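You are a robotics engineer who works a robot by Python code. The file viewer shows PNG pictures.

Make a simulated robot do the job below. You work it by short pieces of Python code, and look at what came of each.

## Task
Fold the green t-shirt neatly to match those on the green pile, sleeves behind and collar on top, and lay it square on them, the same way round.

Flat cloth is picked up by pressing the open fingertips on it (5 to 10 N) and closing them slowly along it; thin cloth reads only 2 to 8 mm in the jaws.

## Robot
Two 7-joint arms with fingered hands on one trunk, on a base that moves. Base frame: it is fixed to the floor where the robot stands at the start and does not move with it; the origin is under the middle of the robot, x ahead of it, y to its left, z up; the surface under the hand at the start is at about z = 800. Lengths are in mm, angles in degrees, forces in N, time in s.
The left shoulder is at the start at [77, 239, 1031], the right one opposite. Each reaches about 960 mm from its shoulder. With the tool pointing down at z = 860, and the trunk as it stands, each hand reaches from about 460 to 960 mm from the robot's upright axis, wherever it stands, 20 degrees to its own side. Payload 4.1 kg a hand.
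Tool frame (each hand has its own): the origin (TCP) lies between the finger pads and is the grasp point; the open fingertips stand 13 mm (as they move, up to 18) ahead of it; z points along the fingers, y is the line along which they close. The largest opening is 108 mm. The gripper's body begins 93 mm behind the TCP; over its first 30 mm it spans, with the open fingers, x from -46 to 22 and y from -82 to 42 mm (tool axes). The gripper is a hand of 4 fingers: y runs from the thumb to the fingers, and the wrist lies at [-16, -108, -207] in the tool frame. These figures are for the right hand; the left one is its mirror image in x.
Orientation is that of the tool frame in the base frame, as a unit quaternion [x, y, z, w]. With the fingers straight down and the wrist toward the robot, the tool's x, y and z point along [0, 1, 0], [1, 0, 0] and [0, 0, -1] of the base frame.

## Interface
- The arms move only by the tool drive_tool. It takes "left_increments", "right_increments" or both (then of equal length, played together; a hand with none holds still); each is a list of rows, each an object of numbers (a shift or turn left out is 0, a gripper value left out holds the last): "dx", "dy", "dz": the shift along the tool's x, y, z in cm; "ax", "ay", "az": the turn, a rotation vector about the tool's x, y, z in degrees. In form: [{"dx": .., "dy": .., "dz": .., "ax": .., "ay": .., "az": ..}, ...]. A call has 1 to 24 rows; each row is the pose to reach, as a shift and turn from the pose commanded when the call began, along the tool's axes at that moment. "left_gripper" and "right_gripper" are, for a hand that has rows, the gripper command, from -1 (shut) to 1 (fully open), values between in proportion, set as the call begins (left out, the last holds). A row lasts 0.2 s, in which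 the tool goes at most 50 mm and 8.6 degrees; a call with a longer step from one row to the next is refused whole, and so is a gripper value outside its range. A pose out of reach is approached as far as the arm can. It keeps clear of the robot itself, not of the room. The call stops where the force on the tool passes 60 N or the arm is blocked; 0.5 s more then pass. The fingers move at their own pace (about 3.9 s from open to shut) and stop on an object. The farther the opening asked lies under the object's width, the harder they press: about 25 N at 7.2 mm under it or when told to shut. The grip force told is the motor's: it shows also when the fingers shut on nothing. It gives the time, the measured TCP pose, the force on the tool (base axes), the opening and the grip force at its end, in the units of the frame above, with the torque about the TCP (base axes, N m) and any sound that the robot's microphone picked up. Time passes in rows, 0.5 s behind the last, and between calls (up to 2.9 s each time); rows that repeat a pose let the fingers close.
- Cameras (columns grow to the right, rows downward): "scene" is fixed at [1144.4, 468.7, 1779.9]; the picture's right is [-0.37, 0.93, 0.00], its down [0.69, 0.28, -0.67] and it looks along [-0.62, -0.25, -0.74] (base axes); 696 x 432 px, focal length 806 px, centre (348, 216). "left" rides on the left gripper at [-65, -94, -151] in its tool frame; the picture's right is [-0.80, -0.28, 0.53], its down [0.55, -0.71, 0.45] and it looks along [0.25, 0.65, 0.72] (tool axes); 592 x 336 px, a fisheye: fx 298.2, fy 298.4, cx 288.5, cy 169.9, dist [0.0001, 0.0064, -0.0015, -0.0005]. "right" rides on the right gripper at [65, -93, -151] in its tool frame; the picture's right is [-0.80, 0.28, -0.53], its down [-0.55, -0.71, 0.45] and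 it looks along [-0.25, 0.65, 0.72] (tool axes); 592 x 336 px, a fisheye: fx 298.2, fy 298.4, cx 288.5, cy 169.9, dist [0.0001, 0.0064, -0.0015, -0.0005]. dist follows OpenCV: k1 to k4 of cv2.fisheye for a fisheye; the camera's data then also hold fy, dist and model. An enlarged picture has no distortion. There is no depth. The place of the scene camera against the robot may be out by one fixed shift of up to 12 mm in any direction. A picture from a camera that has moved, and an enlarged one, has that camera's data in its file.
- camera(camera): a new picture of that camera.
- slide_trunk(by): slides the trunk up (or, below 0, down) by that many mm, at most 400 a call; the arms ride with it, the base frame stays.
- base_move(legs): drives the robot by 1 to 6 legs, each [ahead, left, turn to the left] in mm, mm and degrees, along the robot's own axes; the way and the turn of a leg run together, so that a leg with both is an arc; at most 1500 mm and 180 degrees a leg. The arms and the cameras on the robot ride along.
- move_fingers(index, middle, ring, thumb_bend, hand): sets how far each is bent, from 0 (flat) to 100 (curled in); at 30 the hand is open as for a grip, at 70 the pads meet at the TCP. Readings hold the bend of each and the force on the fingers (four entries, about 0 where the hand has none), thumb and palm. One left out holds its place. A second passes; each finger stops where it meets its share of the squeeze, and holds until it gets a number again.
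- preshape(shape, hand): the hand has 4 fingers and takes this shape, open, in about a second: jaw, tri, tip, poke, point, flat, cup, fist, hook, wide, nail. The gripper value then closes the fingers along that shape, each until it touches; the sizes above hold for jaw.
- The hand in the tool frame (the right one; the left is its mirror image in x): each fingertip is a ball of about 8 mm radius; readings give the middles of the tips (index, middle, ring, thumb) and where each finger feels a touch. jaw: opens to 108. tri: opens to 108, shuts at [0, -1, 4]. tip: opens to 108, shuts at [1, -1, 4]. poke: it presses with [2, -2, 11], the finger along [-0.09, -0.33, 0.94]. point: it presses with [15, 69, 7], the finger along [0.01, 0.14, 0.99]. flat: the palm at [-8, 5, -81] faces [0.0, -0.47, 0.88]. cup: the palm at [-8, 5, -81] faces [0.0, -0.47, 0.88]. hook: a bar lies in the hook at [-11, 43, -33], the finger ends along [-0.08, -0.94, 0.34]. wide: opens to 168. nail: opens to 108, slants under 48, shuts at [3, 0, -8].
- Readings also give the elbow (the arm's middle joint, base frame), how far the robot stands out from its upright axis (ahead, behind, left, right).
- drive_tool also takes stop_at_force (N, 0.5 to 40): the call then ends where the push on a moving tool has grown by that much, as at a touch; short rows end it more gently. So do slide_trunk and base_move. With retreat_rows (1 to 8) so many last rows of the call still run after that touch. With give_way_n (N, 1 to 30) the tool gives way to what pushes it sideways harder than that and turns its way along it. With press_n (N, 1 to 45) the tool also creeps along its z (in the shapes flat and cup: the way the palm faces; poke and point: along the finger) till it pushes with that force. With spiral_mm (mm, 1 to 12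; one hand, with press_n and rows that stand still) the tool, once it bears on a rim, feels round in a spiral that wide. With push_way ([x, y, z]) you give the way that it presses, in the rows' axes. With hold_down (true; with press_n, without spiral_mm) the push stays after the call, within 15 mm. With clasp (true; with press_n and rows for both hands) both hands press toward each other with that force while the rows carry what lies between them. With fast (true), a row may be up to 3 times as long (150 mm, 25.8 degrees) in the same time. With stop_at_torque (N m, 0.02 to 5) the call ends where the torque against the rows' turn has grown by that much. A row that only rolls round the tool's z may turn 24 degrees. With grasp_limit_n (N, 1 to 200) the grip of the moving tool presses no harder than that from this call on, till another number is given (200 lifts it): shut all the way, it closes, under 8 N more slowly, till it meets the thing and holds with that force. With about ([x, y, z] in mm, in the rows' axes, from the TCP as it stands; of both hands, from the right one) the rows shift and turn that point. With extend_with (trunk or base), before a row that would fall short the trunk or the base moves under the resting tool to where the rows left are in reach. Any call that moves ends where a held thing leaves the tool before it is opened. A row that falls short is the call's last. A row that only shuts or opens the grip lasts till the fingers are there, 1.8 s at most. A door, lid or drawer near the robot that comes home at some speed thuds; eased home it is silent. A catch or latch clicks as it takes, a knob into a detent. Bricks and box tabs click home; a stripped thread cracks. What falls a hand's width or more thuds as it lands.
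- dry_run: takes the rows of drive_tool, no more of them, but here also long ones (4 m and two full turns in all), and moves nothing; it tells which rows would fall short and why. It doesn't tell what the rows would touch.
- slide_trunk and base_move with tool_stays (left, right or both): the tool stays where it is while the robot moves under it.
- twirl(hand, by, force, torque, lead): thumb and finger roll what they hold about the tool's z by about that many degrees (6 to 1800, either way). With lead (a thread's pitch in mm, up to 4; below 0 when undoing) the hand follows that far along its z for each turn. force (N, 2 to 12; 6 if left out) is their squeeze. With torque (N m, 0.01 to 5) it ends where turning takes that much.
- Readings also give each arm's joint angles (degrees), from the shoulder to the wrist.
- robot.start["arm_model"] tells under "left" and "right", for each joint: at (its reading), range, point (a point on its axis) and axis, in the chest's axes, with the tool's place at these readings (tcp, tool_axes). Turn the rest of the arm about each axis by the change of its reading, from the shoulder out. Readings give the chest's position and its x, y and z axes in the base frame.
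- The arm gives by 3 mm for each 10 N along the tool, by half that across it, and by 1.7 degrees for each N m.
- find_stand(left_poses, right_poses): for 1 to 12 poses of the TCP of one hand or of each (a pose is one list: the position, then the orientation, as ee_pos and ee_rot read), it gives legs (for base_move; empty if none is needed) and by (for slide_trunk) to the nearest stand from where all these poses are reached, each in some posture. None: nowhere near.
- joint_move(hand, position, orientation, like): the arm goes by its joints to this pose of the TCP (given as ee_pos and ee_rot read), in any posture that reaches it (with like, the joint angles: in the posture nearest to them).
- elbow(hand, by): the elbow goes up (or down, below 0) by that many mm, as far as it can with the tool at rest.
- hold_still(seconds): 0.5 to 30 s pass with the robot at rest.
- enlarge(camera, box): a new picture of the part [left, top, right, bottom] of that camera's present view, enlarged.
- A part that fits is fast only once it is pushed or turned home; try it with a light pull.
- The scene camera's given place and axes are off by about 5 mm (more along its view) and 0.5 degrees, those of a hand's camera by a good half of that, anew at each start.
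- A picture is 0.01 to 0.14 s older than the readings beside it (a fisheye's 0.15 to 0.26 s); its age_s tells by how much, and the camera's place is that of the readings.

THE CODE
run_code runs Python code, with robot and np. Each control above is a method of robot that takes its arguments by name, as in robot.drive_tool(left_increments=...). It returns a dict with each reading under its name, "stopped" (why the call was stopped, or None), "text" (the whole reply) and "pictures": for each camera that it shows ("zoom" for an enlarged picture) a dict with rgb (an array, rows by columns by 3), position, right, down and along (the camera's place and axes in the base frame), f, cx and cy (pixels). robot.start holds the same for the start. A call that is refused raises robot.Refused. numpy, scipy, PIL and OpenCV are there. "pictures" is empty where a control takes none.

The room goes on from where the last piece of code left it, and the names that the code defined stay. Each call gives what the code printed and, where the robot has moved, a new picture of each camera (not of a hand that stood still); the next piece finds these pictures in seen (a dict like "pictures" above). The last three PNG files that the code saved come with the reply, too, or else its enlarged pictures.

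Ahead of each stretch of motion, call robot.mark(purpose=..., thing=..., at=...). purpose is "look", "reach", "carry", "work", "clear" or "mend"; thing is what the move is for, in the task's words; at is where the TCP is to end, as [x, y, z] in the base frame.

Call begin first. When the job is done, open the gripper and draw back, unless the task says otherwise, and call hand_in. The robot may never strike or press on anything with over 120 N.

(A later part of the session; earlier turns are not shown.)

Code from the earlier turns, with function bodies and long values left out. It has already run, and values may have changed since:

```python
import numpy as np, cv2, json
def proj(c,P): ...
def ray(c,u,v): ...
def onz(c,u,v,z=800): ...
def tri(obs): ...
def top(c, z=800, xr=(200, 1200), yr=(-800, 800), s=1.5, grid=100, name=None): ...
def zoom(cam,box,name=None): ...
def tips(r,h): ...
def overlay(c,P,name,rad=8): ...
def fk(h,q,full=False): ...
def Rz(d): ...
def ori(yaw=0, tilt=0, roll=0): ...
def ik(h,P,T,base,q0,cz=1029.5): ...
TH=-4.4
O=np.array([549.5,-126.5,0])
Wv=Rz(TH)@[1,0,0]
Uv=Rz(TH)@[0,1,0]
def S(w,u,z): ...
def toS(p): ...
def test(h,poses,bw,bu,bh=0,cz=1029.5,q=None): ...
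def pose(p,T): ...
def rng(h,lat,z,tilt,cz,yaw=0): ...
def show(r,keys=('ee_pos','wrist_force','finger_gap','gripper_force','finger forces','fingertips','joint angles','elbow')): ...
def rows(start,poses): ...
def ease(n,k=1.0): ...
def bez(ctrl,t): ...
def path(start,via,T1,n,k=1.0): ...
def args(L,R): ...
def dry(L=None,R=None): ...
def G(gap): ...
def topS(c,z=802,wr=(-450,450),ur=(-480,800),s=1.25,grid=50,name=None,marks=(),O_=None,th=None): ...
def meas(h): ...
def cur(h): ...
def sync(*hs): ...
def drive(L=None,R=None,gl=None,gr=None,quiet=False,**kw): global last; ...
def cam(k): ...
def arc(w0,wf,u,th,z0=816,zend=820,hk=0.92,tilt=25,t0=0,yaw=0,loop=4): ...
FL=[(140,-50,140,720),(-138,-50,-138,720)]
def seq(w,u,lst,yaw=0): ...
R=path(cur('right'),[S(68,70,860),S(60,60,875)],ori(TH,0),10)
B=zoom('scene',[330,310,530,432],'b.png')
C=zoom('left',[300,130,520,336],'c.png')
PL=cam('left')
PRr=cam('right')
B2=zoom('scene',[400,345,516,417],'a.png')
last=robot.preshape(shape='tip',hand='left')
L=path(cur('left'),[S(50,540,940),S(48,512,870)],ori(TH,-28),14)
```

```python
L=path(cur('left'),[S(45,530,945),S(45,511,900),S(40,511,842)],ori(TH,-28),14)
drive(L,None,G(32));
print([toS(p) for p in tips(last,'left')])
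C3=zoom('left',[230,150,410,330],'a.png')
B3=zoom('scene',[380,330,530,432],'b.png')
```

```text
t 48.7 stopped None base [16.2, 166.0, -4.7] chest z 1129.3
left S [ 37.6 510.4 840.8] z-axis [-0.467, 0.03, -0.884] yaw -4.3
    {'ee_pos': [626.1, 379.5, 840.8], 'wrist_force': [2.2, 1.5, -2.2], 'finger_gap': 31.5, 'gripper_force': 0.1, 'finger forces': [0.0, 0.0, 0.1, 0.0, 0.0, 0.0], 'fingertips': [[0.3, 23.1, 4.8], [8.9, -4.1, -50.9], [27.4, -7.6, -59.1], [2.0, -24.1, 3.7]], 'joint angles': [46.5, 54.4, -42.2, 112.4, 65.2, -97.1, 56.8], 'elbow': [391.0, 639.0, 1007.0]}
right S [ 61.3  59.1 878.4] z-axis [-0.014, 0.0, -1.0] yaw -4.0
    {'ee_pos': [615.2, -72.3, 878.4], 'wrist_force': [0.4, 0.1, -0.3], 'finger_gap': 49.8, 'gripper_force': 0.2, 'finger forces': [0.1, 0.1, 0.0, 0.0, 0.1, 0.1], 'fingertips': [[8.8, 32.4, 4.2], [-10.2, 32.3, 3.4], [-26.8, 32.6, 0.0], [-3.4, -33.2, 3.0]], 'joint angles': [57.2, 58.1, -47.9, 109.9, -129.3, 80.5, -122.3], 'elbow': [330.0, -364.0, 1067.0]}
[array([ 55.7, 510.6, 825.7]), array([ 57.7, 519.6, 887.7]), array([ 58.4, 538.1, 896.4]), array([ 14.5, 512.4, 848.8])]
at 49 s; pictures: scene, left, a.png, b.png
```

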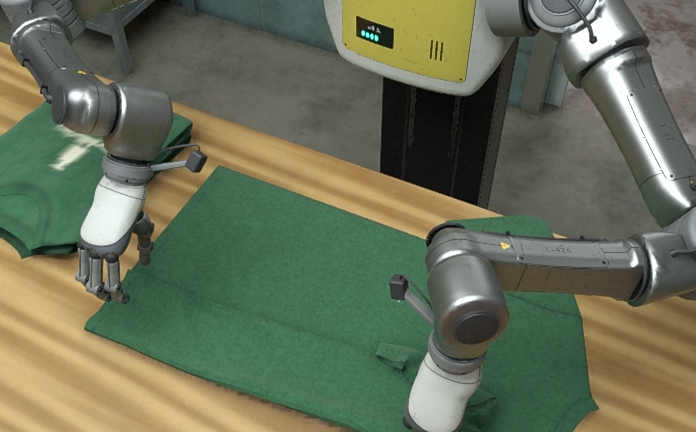

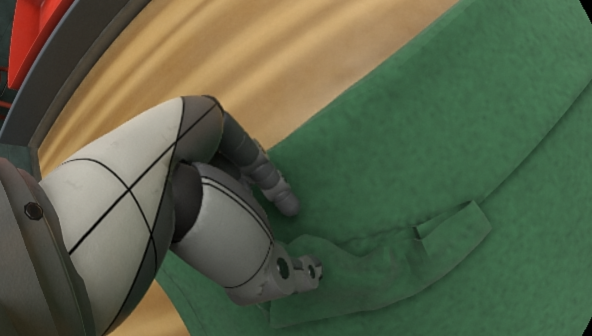

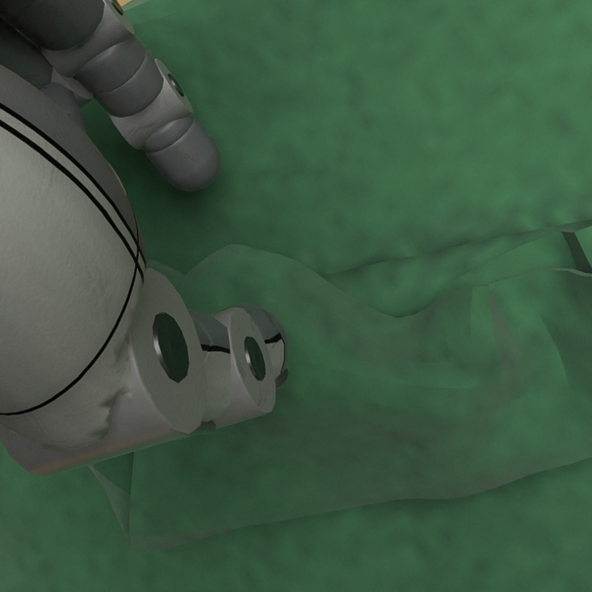

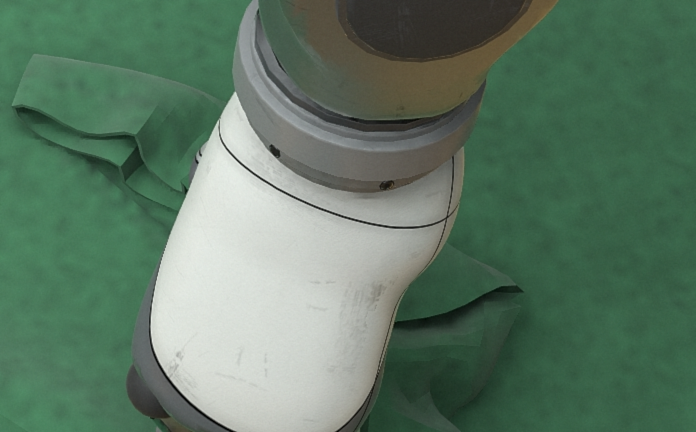

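```python
for k,o in {'corner':[(B2,234,406),(C3,234,244)],'bend':[(B2,578,322),(C3,130,547)],'cuffmid':[(B2,180,238),(C3,398,317)],'pleat':[(B2,30,100),(C3,575,268)]}.items():
    p,e=tri(o); print(k,toS(p),e)
```

```text
corner [ 29.4 514.6 814.1] [array([-9.1,  3. ]), array([-3.1,  7.9])]
bend [-21.3 576.5 817.2] [array([-7.2,  6.9]), array([-1. , 10.1])]
cuffmid [ -3.7 488.3 815.3] [array([-7.4,  2.5]), array([-2.5,  7.2])]
pleat [ -7.  448.9 841.4] [array([-5.5,  0.4]), array([-3.4,  5.4])]
at 49 s; pictures: none, as the robot has not moved
```

```python
L=path(cur('left'),[S(36,513,829),S(25,513,828)],ori(TH,-15),5)
drive(L,None,quiet=True); print([toS(p) for p in tips(last,'left')],last['left_wrist_force'])
f=np.minimum(np.arange(1,9)/6,1)
L=[(S(25-8*a,513,828-3*a),ori(TH,-15)) for a in f]
drive(L,None,-1); print([toS(p) for p in tips(last,'left')])
C3=zoom('left',[230,150,410,330],'a.png')
```

```text
[array([ 43.8, 512.5, 816.4]), array([ 32.1, 521.4, 877.3]), array([ 30.8, 539.9, 886. ]), array([ -1.5, 514.2, 829.8])] [1.9, -1.2, -1.1]
t 52.1 stopped None base [16.2, 166.0, -4.7] chest z 1129.3
left S [ 15.  511.9 824. ] z-axis [-0.262, 0.014, -0.965] yaw -4.3
    {'ee_pos': [603.7, 382.7, 824.0], 'wrist_force': [0.2, -0.4, -1.7], 'finger_gap': 0.0, 'gripper_force': 25.2, 'finger forces': [0.0, 0.0, 0.0, 0.1, 0.0, 0.1], 'fingertips': [[-2.8, 4.4, 4.8], [9.7, -4.0, -54.3], [27.0, -7.3, -61.8], [-0.3, -11.4, 3.7]], 'joint angles': [37.3, 58.1, -42.1, 124.8, 50.1, -89.7, 62.3], 'elbow': [346.0, 670.0, 986.0]}
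right S [ 61.3  59.2 878.4] z-axis [-0.014, 0.0, -1.0] yaw -4.0
    {'ee_pos': [615.2, -72.2, 878.4], 'wrist_force': [0.5, 0.0, 0.0], 'finger_gap': 49.8, 'gripper_force': 0.1, 'finger forces': [0.1, 0.0, 0.0, 0.1, 0.1, 0.0], 'fingertips': [[8.8, 32.4, 4.2], [-10.2, 32.3, 3.4], [-26.8, 32.6, 0.0], [-3.4, -33.2, 3.0]], 'joint angles': [57.2, 58.0, -48.0, 109.9, -129.3, 80.5, -122.3], 'elbow': [330.0, -364.0, 1067.0]}
[array([ 18. , 509. , 818.2]), array([ 25.3, 521.9, 877.4]), array([ 24.1, 539.2, 885.4]), array([  3. , 511.5, 823.4])]
at 52 s; pictures: scene, left, a.png
```

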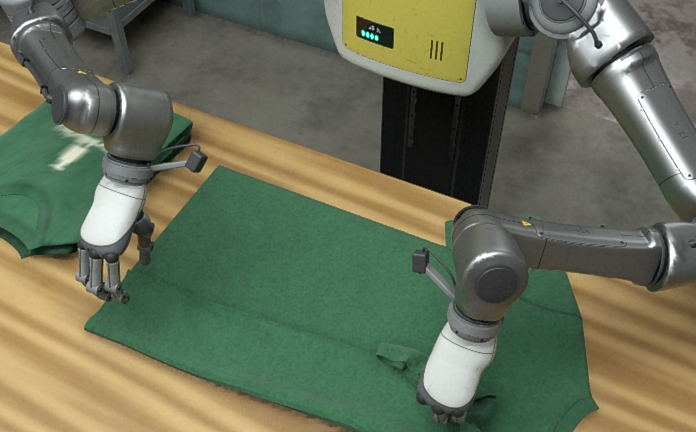

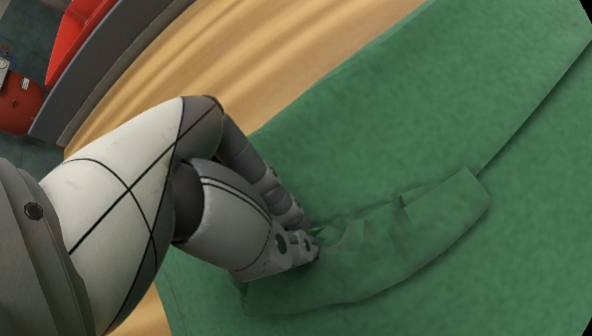

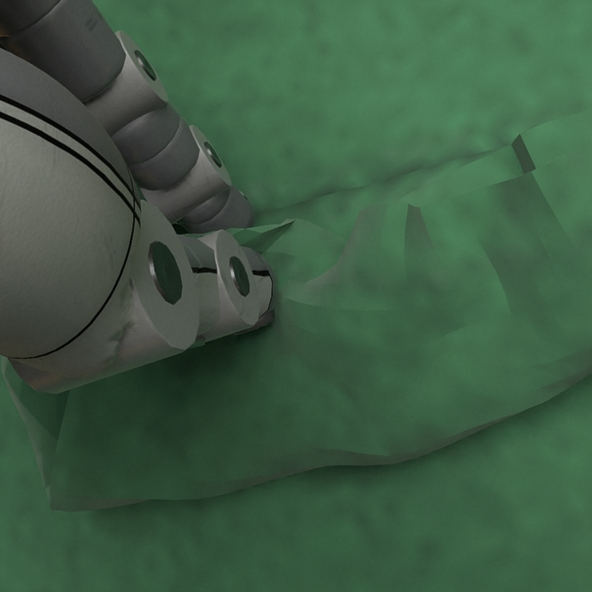

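```python
robot.mark(purpose='mend',thing='lift and straighten the far sleeve of the green t-shirt',at=[float(v) for v in S(90,522,985)])
L=path(cur('left'),[S(15,515,900),S(90,522,985)],ori(TH,-5),10)
drive(L,None);
B3=zoom('scene',[300,300,510,432],'b.png')
```

```text
t 54.7 stopped None base [16.2, 166.0, -4.7] chest z 1130.6
left S [ 87.7 521.3 984.2] z-axis [-0.089, 0.005, -0.996] yaw -4.4
    {'ee_pos': [676.9, 386.5, 984.2], 'wrist_force': [1.9, -0.6, -2.8], 'finger_gap': 0.0, 'gripper_force': 24.9, 'finger forces': [0.1, 0.1, 0.1, 0.0, 0.1, 0.0], 'fingertips': [[-2.1, 4.0, 6.0], [8.8, -3.3, -63.2], [27.1, -4.2, -71.0], [-1.2, -11.2, 4.1]], 'joint angles': [52.5, 60.6, -35.3, 120.3, 57.7, -94.1, 58.5], 'elbow': [393.0, 659.0, 1063.0]}
right S [ 61.2  59.2 878.4] z-axis [-0.013, -0.001, -1.0] yaw -4.0
    {'ee_pos': [615.1, -72.2, 878.4], 'wrist_force': [0.6, 0.3, 0.1], 'finger_gap': 49.8, 'gripper_force': 0.0, 'finger forces': [0.0, 0.0, 0.0, 0.0, 0.1, 0.0], 'fingertips': [[8.8, 32.4, 4.2], [-10.2, 32.3, 3.4], [-26.8, 32.6, 0.0], [-3.4, -33.2, 3.0]], 'joint angles': [57.1, 58.0, -48.0, 109.9, -129.4, 80.4, -122.3], 'elbow': [329.0, -364.0, 1068.0]}
at 55 s; pictures: scene, left, b.png
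```

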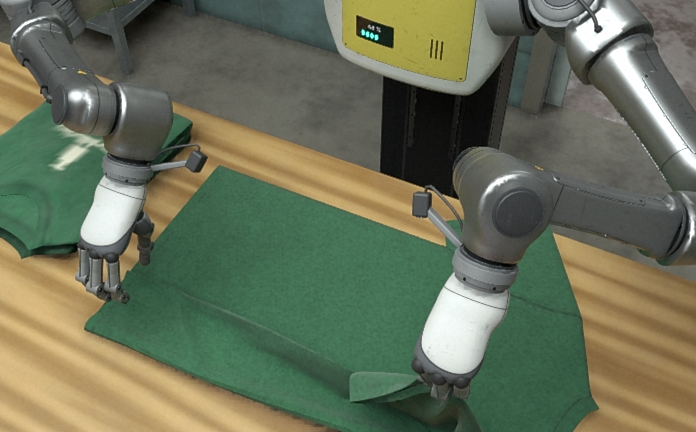

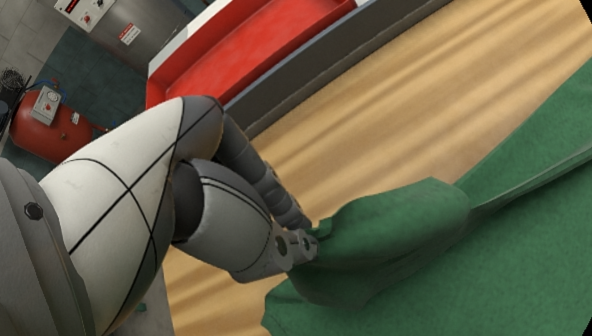

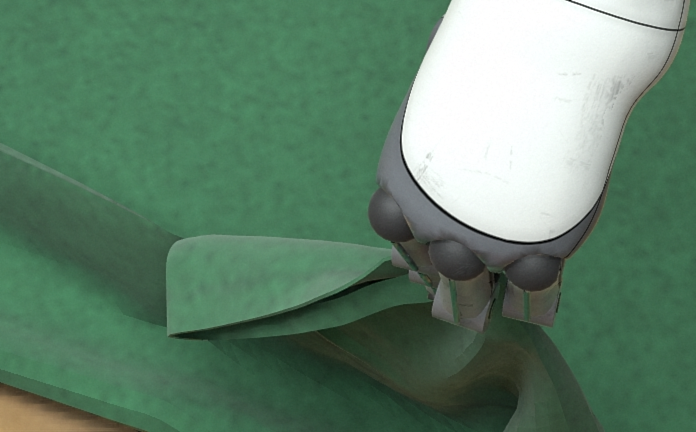

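```python
L=path(cur('left'),[S(130,528,1040),S(245,530,1022)],ori(TH,-12),10)
drive(L,None);
_=topS(cam('scene'),z=808,wr=(-300,300),ur=(-80,750),s=0.8,name='a.png',marks=FL)
_=topS(cam('right'),z=808,wr=(-100,300),ur=(-80,750),s=0.8,name='c.png',marks=FL)
```

```text
t 57.7 stopped None base [16.2, 166.0, -4.7] chest z 1130.6
left S [ 243.2  529.5 1020.9] z-axis [-0.208, 0.011, -0.978] yaw -4.3
    {'ee_pos': [832.6, 382.8, 1020.9], 'wrist_force': [-0.9, -1.4, -1.6], 'finger_gap': 0.0, 'gripper_force': 24.8, 'finger forces': [0.0, 0.0, 0.1, 0.0, 0.0, 0.0], 'fingertips': [[-2.1, 4.0, 6.0], [8.8, -3.3, -63.2], [27.1, -4.2, -71.0], [-1.2, -11.2, 4.1]], 'joint angles': [73.0, 45.7, -42.3, 74.3, 61.6, -91.2, 35.7], 'elbow': [480.0, 544.0, 1119.0]}
right S [ 61.4  58.9 878.3] z-axis [-0.011, 0.0, -1.0] yaw -4.0
    {'ee_pos': [615.2, -72.5, 878.3], 'wrist_force': [0.3, 0.5, 0.4], 'finger_gap': 49.8, 'gripper_force': 0.1, 'finger forces': [0.0, 0.0, 0.0, 0.1, 0.0, 0.1], 'fingertips': [[8.8, 32.4, 4.2], [-10.2, 32.3, 3.4], [-26.8, 32.6, 0.0], [-3.4, -33.2, 3.0]], 'joint angles': [57.1, 58.1, -48.0, 110.1, -129.4, 80.5, -122.2], 'elbow': [329.0, -364.0, 1068.0]}
at 58 s; pictures: scene, left, a.png, c.png
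```

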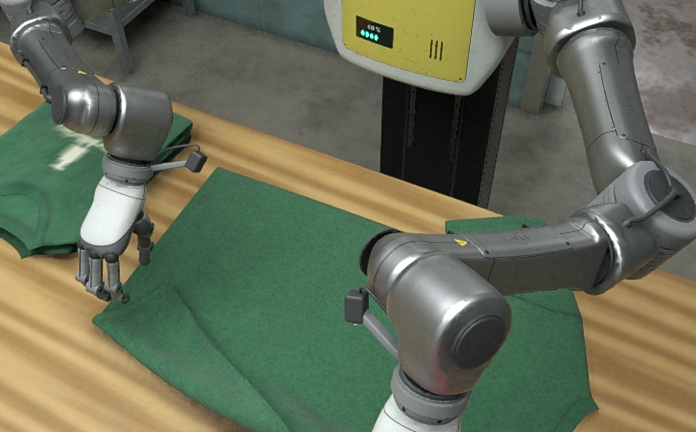

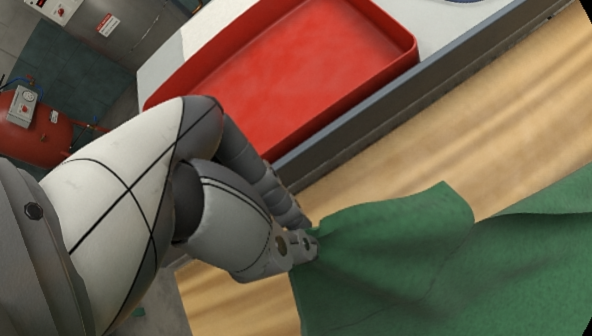

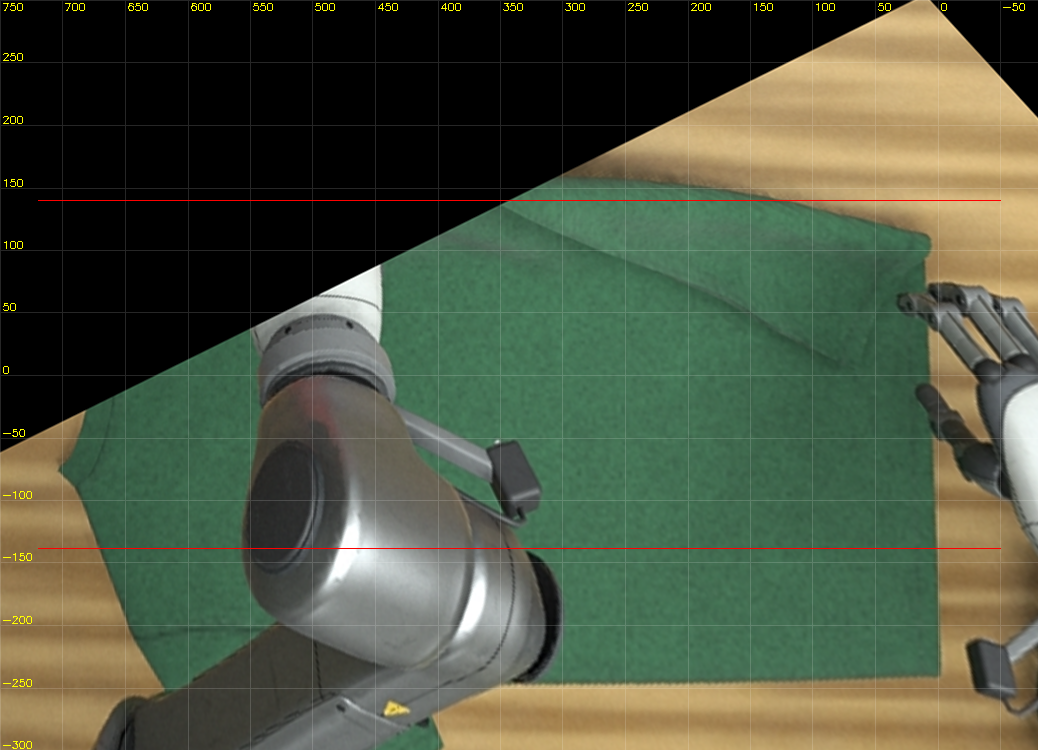

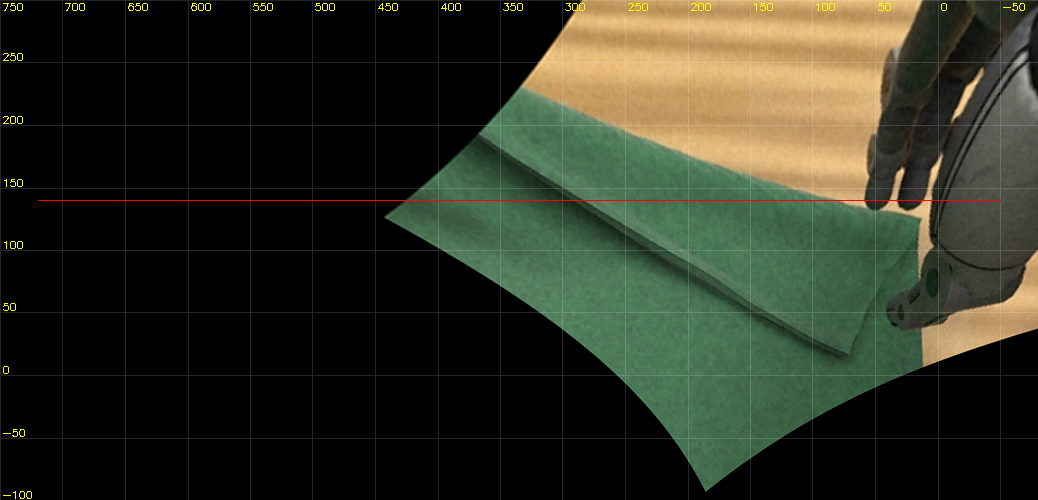

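```python
sync()
PRr=cam('right'); D=zoom('right',[100,190,260,336],'a.png'); A=zoom('scene',[100,250,240,350],'b.png')
```

```text
at 58 s; pictures: a.png, b.png
```

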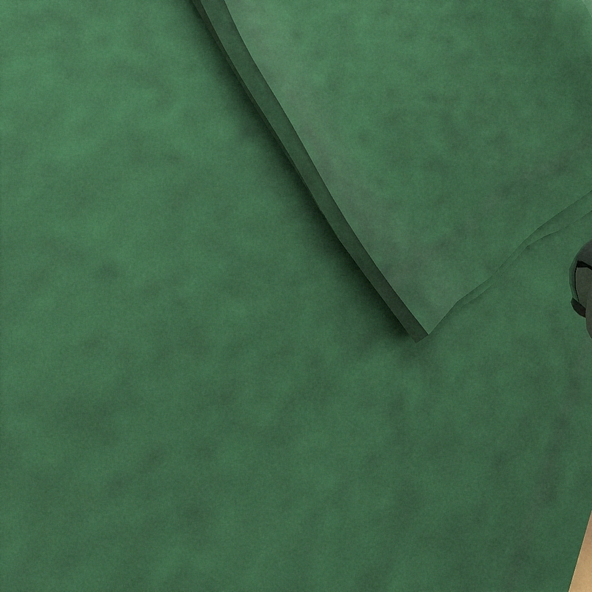

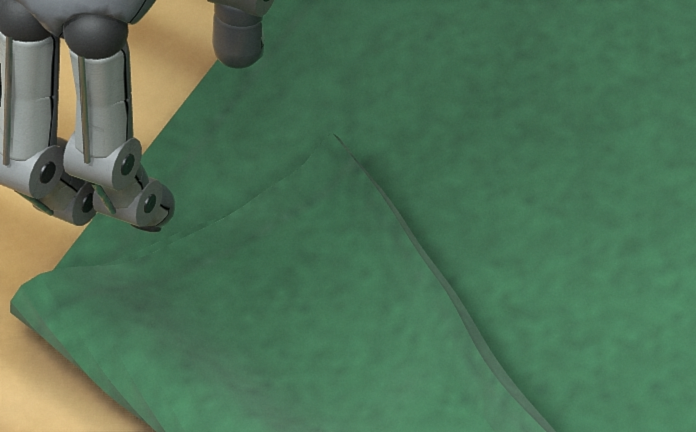

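```python
p,e=tri([(D,428,335),(A,334,136)]); print(toS(p),e)
cx_=toS(p)
gw,gu=cx_[0]+27,cx_[1]+9
robot.mark(purpose='mend',thing='hem corner of the far flap of the green t-shirt',at=[float(v) for v in S(gw,gu,817)])
R=path(cur('right'),[S(gw,gu,860),S(gw,gu,817)],ori(TH+12,1.5),9)
drive(None,R,None,G(30)); print([toS(p) for p in tips(last,'right')])
D=zoom('right',[170,150,340,320],'a.png')
```

```text
[ 13.2  74.4 824.9] [array([ 1.4, -0.1]), array([0.7, 0.3])]
t 60.6 stopped None base [16.2, 166.0, -4.7] chest z 1129.1
left S [ 243.4  530.  1020.6] z-axis [-0.208, 0.011, -0.978] yaw -4.3
    {'ee_pos': [832.8, 383.3, 1020.6], 'wrist_force': [-0.6, 0.7, -3.9], 'finger_gap': 0.0, 'gripper_force': 25.7, 'finger forces': [0.0, 0.0, 0.1, 0.0, 0.0, 0.0], 'fingertips': [[-2.1, 4.0, 6.0], [8.8, -3.3, -63.2], [27.1, -4.2, -71.0], [-1.2, -11.2, 4.1]], 'joint angles': [73.1, 45.7, -42.3, 74.2, 61.7, -91.2, 35.6], 'elbow': [480.0, 544.0, 1118.0]}
right S [ 40.7  83.6 817.6] z-axis [0.026, 0.009, -1.0] yaw 7.5
    {'ee_pos': [596.5, -46.3, 817.6], 'wrist_force': [0.7, 0.3, 2.3], 'finger_gap': 30.8, 'gripper_force': 0.0, 'finger forces': [0.0, 0.1, 0.1, 0.0, 0.1, 0.1], 'fingertips': [[9.7, 22.8, 3.9], [-11.0, 21.7, 3.4], [-27.4, 23.1, -0.3], [-1.7, -23.9, 2.4]], 'joint angles': [51.0, 57.0, -51.0, 112.5, -134.5, 69.8, -128.1], 'elbow': [313.0, -366.0, 1032.0]}
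[array([ 61.1,  97.8, 814.4]), array([ 64.3,  77.3, 814.7]), array([ 69. ,  61.5, 818.4]), array([ 17.7,  77. , 814.5])]
at 61 s; pictures: scene, right, a.png
```

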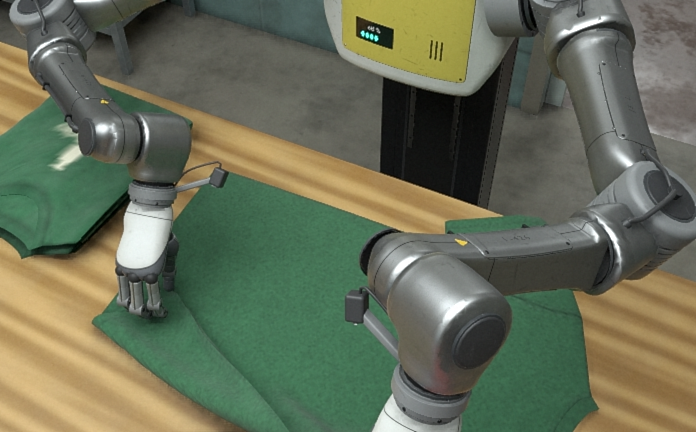

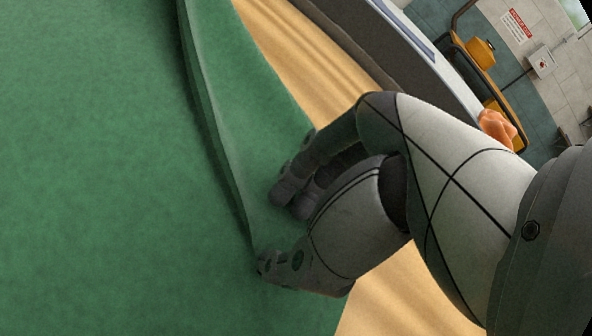

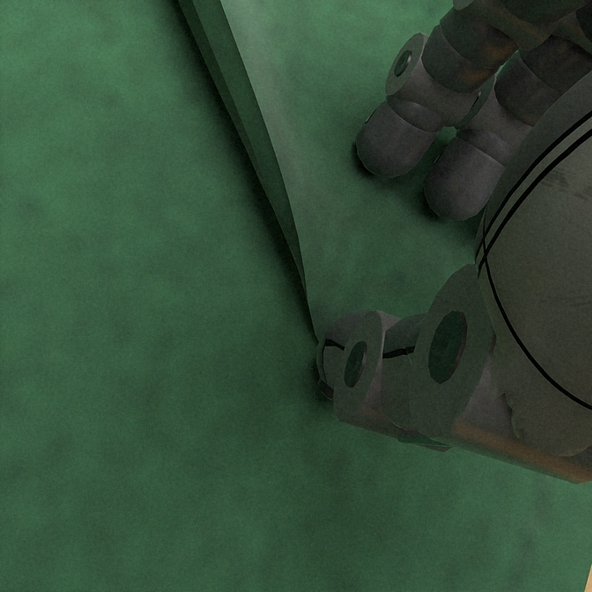

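```python
f=np.minimum(np.arange(1,9)/5,1)
R=[(S(gw+6*a,gu+1.3*a,817-0.7*a),ori(TH+12,1.5)) for a in f]
R+=[(S(gw+8,gu,z),ori(TH+12,1.5)) for z in (820,828,838,845)]
drive(None,R,None,-1)
D=zoom('right',[150,140,340,330],'a.png');A=zoom('scene',[70,240,240,360],'b.png')
```

```text
t 63.8 stopped None base [16.2, 166.0, -4.7] chest z 1129.1
left S [ 243.5  530.  1020.6] z-axis [-0.208, 0.011, -0.978] yaw -4.3
    {'ee_pos': [832.9, 383.3, 1020.6], 'wrist_force': [0.3, 1.0, -3.2], 'finger_gap': 0.0, 'gripper_force': 24.7, 'finger forces': [0.1, 0.0, 0.0, 0.1, 0.0, 0.0], 'fingertips': [[-2.1, 4.0, 6.0], [8.8, -3.3, -63.2], [27.1, -4.2, -71.0], [-1.2, -11.2, 4.1]], 'joint angles': [73.1, 45.7, -42.3, 74.2, 61.7, -91.2, 35.7], 'elbow': [480.0, 544.0, 1118.0]}
right S [ 47.8  83.1 845.3] z-axis [0.028, 0.008, -1.0] yaw 7.5
    {'ee_pos': [603.5, -47.3, 845.3], 'wrist_force': [1.0, 1.5, -0.3], 'finger_gap': 0.0, 'gripper_force': 22.6, 'finger forces': [0.0, 0.0, 0.0, 0.1, 0.1, 0.0], 'fingertips': [[10.1, 4.9, 3.7], [-9.4, -0.7, 2.7], [-27.2, 3.3, -0.6], [1.6, -3.8, 2.9]], 'joint angles': [53.6, 57.8, -50.0, 112.1, -131.2, 71.3, -129.1], 'elbow': [320.0, -366.0, 1048.0]}
at 64 s; pictures: scene, right, a.png, b.png
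```

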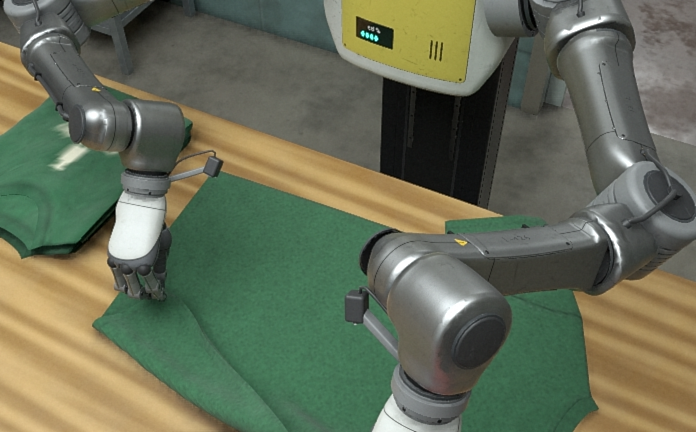

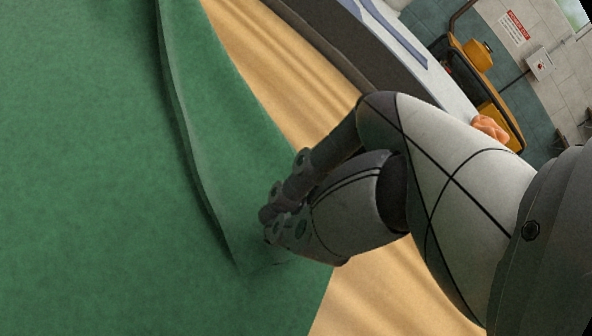

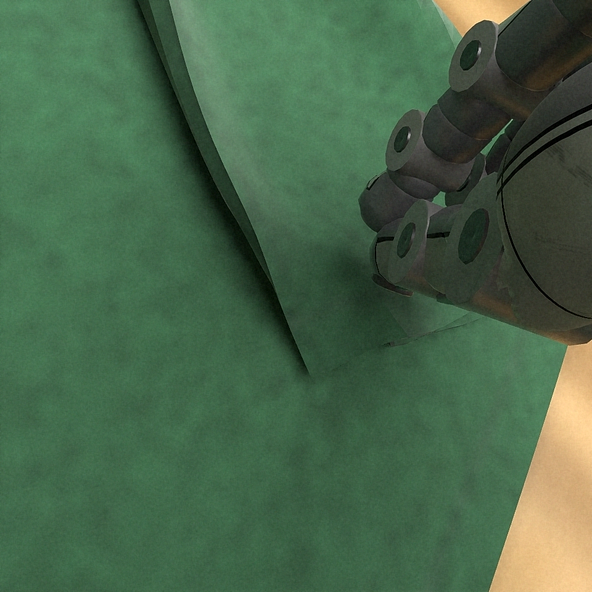

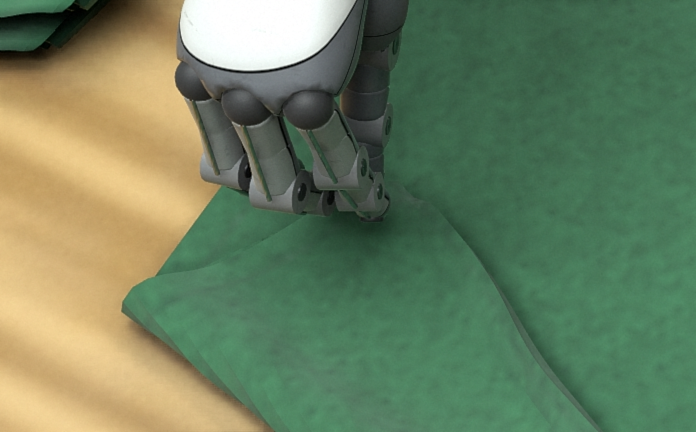

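```python
def match(c1,uv,c2,poly):
    poly=np.array(poly,float); best=None
    for z in np.arange(795,900,0.25):
        p=onz(c1,*uv,z); q=proj(c2,p)
        for a,b in zip(poly[:-1],poly[1:]):
            t=np.clip((q-a)@(b-a)/((b-a)@(b-a)),0,1); d=np.linalg.norm(a+t*(b-a)-q)
            if best is None or d<best[0]: best=(d,p)
    return toS(best[1]),round(best[0],1)
polyA=[(400,185),(440,213),(485,270),(520,330),(560,388),(600,430)]
for uv in [(309,375),(290,325),(272,278),(240,203),(195,110),(162,20)]: print(uv,match(D,uv,A,polyA))
print(proj(D,S(13.2,74.4,824.9)),[toS(onz(D,309,375,z)) for z in (810,815,820,825)])
```

```text
(309, 375) (array([ 18.9,  81.6, 810.2]), np.float64(0.1))
(290, 325) (array([ 23.2,  93.4, 814.8]), np.float64(0.1))
(272, 278) (array([ 27.2, 104.4, 819. ]), np.float64(0.2))
(240, 203) (array([ 35.3, 122.1, 821. ]), np.float64(0.2))
(195, 110) (array([ 47.5, 146.1, 819.2]), np.float64(0.2))
(162, 20) (array([ 61.9, 169.3, 818.2]), np.float64(0.2))
[346.1 402.8] [array([ 19. ,  81.5, 810. ]), array([ 16.8,  82.7, 815. ]), array([ 14.6,  84. , 820. ]), array([ 12.4,  85.2, 825. ])]
at 64 s; pictures: none, as the robot has not moved
```

```python
sync('right')
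T=ori(TH-20,25)
R=path(cur('right'),[S(36,105,856),S(35,113,826)],T,9)
drive(None,R,None,G(32),quiet=True); print([toS(p) for p in tips(last,'right')],last['right_wrist_force'])
R=path(cur('right'),[S(59,104,826)],T,5)
drive(None,R,quiet=True); print([toS(p) for p in tips(last,'right')],last['right_wrist_force'])
D=zoom('right',[150,140,340,330],'a.png');A=zoom('scene',[70,240,240,360],'b.png')
```

```text
[array([ 60.5, 113.5, 831.2]), array([ 54.9,  95.5, 830.1]), array([ 47.6,  80.4, 835. ]), array([ 15.8, 118.5, 812.3])] [-0.1, 1.4, 1.6]
[array([ 84.2, 104.6, 831.6]), array([ 78.6,  86.6, 830.5]), array([ 71.4,  71.5, 835.4]), array([ 39.6, 109.6, 812.7])] [-1.3, 1.6, -0.1]
at 69 s; pictures: scene, right, a.png, b.png
```

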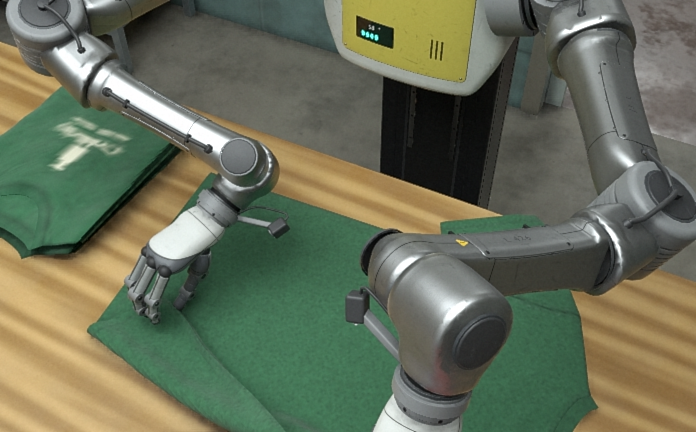

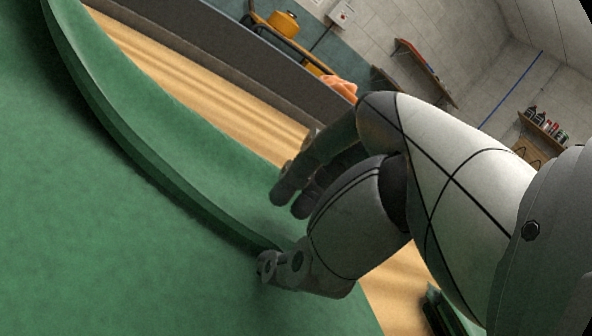

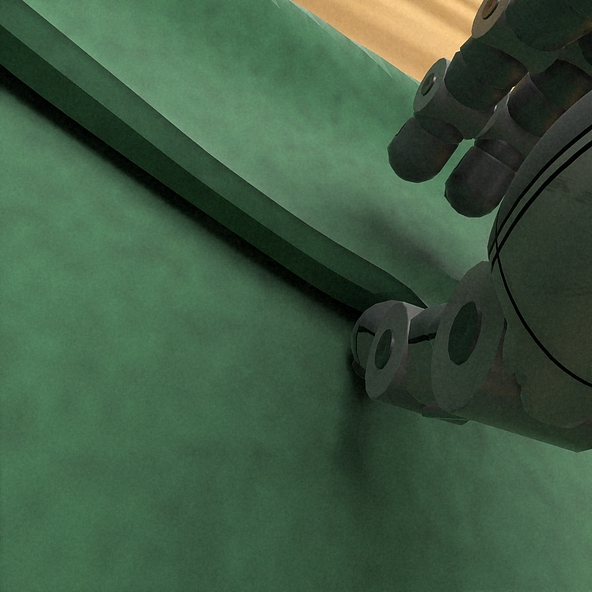

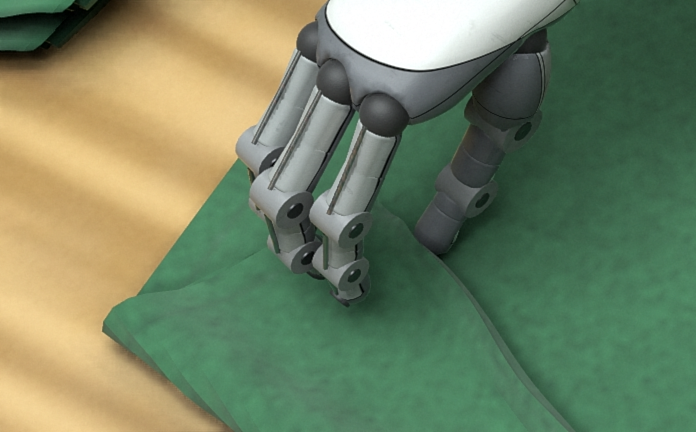

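```python
n_=np.array([np.cos(np.radians(-20)),np.sin(np.radians(-20))])
def thumbpose(tw,tu,tz,t,d):
    a=np.radians(t); h=d*np.cos(a)-3*np.sin(a); v=d*np.sin(a)+3*np.cos(a)
    return S(tw+h*n_[0],tu+h*n_[1],tz+v),ori(TH-20,t)
R=[thumbpose(41,109,815.5,t,24) for t in (21,14,8,6)]
drive(None,R,quiet=True); print([toS(p) for p in tips(last,'right')])
f=np.minimum(np.arange(1,9)/6,1)
R=[thumbpose(41+6*a,109-2*a,815.5,6,24-18*a) for a in f]
R+=[(R[-1][0]+[0,0,dz],R[-1][1]) for dz in (3,10,20,26)]
drive(None,R,None,-1); print([toS(p) for p in tips(last,'right')])
D=zoom('right',[150,140,340,330],'a.png');A=zoom('scene',[70,240,240,360],'b.png')
```

```text
[array([ 87.8, 100.4, 819.1]), array([ 82.5,  83. , 817.4]), array([ 76.7,  67.3, 822.6]), array([ 40.5, 107.5, 815.2])]
t 73.5 stopped None base [16.2, 166.0, -4.7] chest z 1130.6
left S [ 243.4  530.4 1020.5] z-axis [-0.208, 0.008, -0.978] yaw -4.3
    {'ee_pos': [832.9, 383.7, 1020.5], 'wrist_force': [-1.1, -1.4, -2.0], 'finger_gap': 0.0, 'gripper_force': 25.0, 'finger forces': [0.1, 0.0, 0.1, 0.1, 0.0, 0.0], 'fingertips': [[-1.2, 5.3, 5.8], [8.8, -3.3, -63.2], [27.1, -4.2, -71.0], [-1.2, -11.2, 4.1]], 'joint angles': [73.0, 45.8, -42.3, 74.4, 61.6, -91.1, 35.7], 'elbow': [480.0, 545.0, 1119.0]}
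right S [ 53.2 104.9 844.7] z-axis [0.094, -0.047, -0.994] yaw -24.7
    {'ee_pos': [610.6, -26.0, 844.7], 'wrist_force': [0.5, 0.7, -1.2], 'finger_gap': 0.0, 'gripper_force': 25.0, 'finger forces': [0.1, 0.0, 0.1, 0.0, 0.1, 0.0], 'fingertips': [[10.9, 2.0, 3.9], [-7.5, 1.9, 4.8], [-27.1, 0.7, 0.6], [1.5, -9.2, 3.9]], 'joint angles': [79.6, 50.3, -81.1, 112.1, -136.2, 87.4, -77.2], 'elbow': [404.0, -293.0, 1148.0]}
[array([ 59.2, 114.3, 841. ]), array([ 52.8,  97. , 840.1]), array([ 44.5,  79.2, 844.3]), array([ 45.5, 109.3, 839.9])]
at 73 s; pictures: scene, right, a.png, b.png
```

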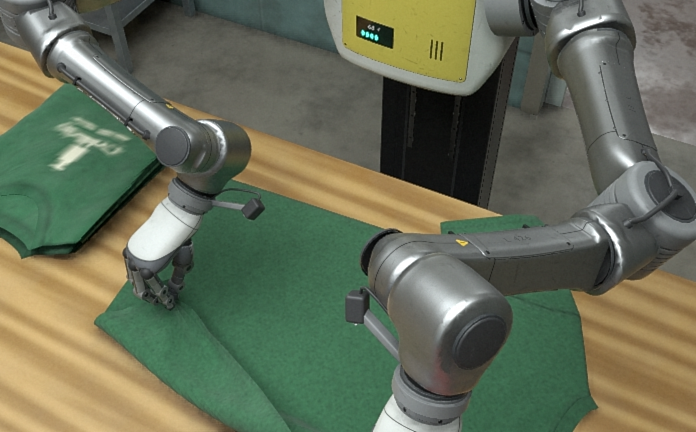

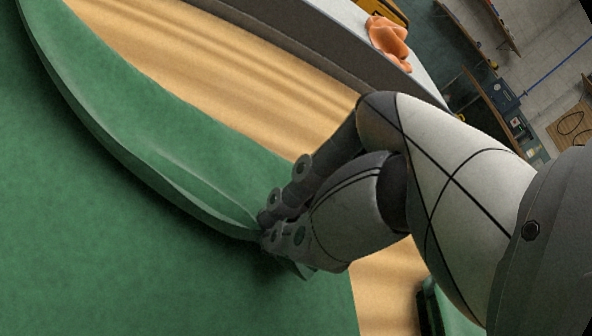

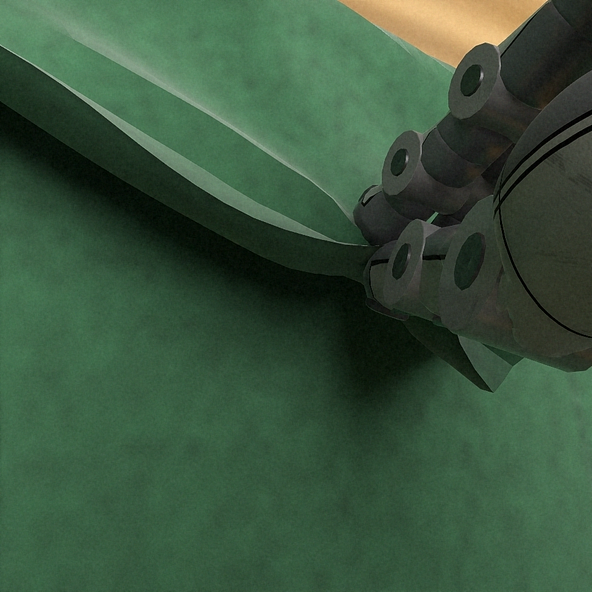

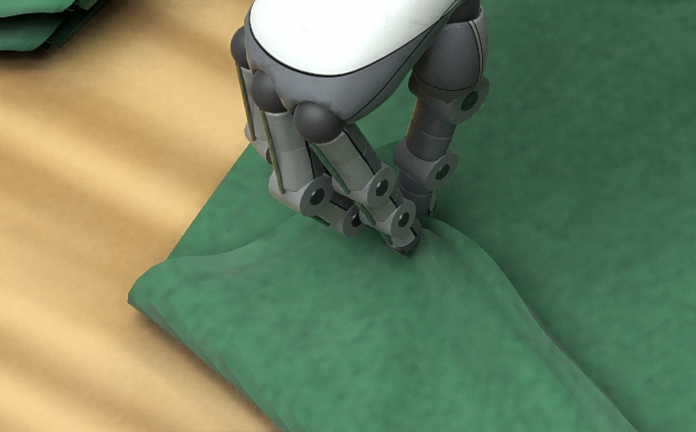

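```python
_=topS(cam('scene'),z=805,wr=(-400,250),ur=(-80,750),s=0.8,name='a.png',marks=FL)
_=topS(cam('left'),z=805,wr=(0,400),ur=(100,750),s=0.8,name='c.png',marks=FL)
```

```text
at 73 s; pictures: a.png, c.png
```

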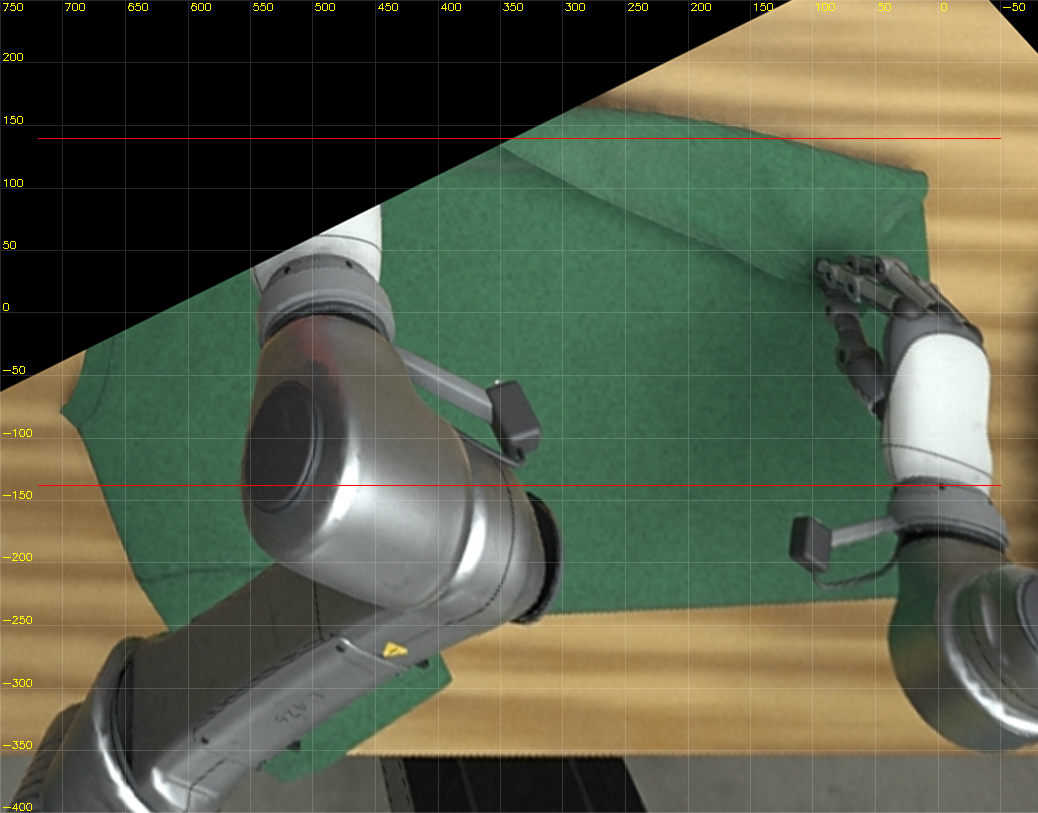

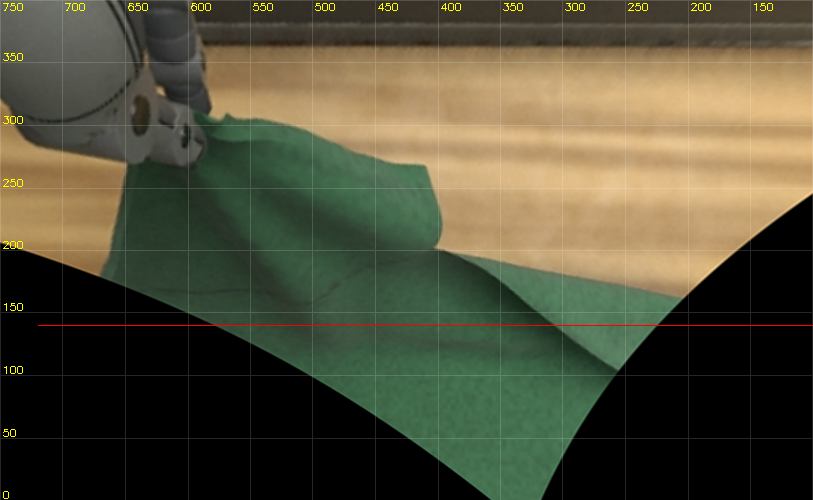

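```python
O_old,TH_old=O.copy(),TH
def setframe(o,th):
    global O,TH,Wv,Uv
    O=np.array([o[0],o[1],0.]); TH=th; Wv=Rz(TH)@[1,0,0]; Uv=Rz(TH)@[0,1,0]
setframe(S(22,7,0),-2.3)
robot.mark(purpose='work',thing='fold the far side of the green t-shirt inward',at=[float(v) for v in S(-88,530,825)])
last=robot.slide_trunk(by=110,tool_stays='both'); show(last); sync()
```

```text
t 75.8 stopped None base [16.2, 166.0, -4.7] chest z 1240.5
left S [ 240.5  514.8 1019.7] z-axis [-0.208, 0.008, -0.978] yaw -4.2
    {'ee_pos': [832.9, 383.5, 1019.7], 'wrist_force': [1.4, 0.8, -2.9], 'finger_gap': 0.0, 'gripper_force': 24.7, 'finger forces': [0.0, 0.0, 0.0, 0.0, 0.0, 0.0], 'fingertips': [[-1.2, 5.3, 5.8], [8.8, -3.3, -63.2], [27.1, -4.2, -71.0], [-1.2, -11.2, 4.1]], 'joint angles': [64.0, 44.5, -45.5, 76.3, 57.1, -82.1, 37.8], 'elbow': [466.0, 554.0, 1171.0]}
right S [ 34.4  97.6 843.6] z-axis [0.094, -0.047, -0.994] yaw -24.6
    {'ee_pos': [610.3, -25.1, 843.6], 'wrist_force': [-0.1, 1.5, 0.1], 'finger_gap': 0.0, 'gripper_force': 25.1, 'finger forces': [0.1, 0.0, 0.0, 0.1, 0.1, 0.1], 'fingertips': [[10.9, 2.0, 3.9], [-7.5, 1.9, 4.8], [-27.1, 0.7, 0.6], [1.5, -9.2, 3.9]], 'joint angles': [70.7, 44.4, -86.2, 105.7, -147.5, 82.5, -73.1], 'elbow': [408.0, -277.0, 1188.0]}
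at 76 s; pictures: scene
```

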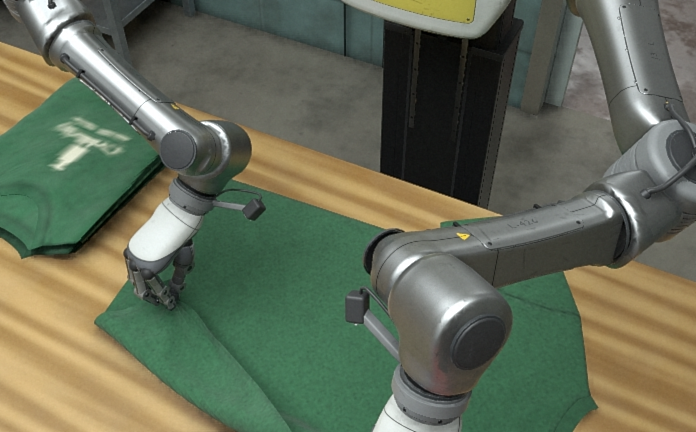

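```python
L=path(cur('left'),[S(120,522,1050),S(5,528,985)],ori(TH,12),12)
R=path(cur('right'),[S(70,75,885),S(84,38,886)],ori(TH+4,8),12)
dry(L+[(S(-88,530,826),ori(TH,22))],R+[(S(44,38,824),ori(TH+4,12))])
drive(L,R)
_=topS(cam('scene'),z=805,wr=(-400,250),ur=(-80,750),s=0.8,name='a.png',marks=FL)
```

```text
every row is in reach
left fingertips at the last pose, as now bent (base frame): [[511.0, 411.0, 824.0], [479.0, 423.0, 885.0], [476.0, 441.0, 892.0], [496.0, 413.0, 819.0]]
right fingertips at the last pose, as now bent (base frame): [[620.0, -75.0, 821.0], [621.0, -93.0, 820.0], [619.0, -112.0, 825.0], [610.0, -85.0, 819.0]]
t 79.3 stopped None base [16.2, 166.0, -4.7] chest z 1239.5
left S [  4.1 528.6 985.9] z-axis [0.207, -0.006, -0.978] yaw -2.4
    {'ee_pos': [597.3, 406.8, 985.9], 'wrist_force': [-0.4, -1.2, -1.0], 'finger_gap': 0.0, 'gripper_force': 24.8, 'finger forces': [0.1, 0.0, 0.1, 0.0, 0.1, 0.0], 'fingertips': [[-1.2, 5.3, 5.8], [8.8, -3.3, -63.2], [27.1, -4.2, -71.0], [-1.2, -11.2, 4.1]], 'joint angles': [23.6, 64.3, -38.6, 139.1, 19.0, -80.3, 70.2], 'elbow': [276.0, 713.0, 1089.0]}
right S [ 84.7  37.9 886.6] z-axis [0.135, 0.005, -0.991] yaw 1.6
    {'ee_pos': [658.1, -86.7, 886.6], 'wrist_force': [0.0, 2.0, 0.3], 'finger_gap': 0.0, 'gripper_force': 25.0, 'finger forces': [0.0, 0.0, 0.0, 0.0, 0.1, 0.1], 'fingertips': [[10.9, 2.0, 3.9], [-6.9, 3.0, 5.4], [-27.1, 0.7, 0.6], [1.5, -9.2, 3.9]], 'joint angles': [75.2, 59.7, -90.0, 102.8, -142.7, 48.1, -100.2], 'elbow': [360.0, -346.0, 1251.0]}
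at 80 s; pictures: scene, right, left, a.png
```

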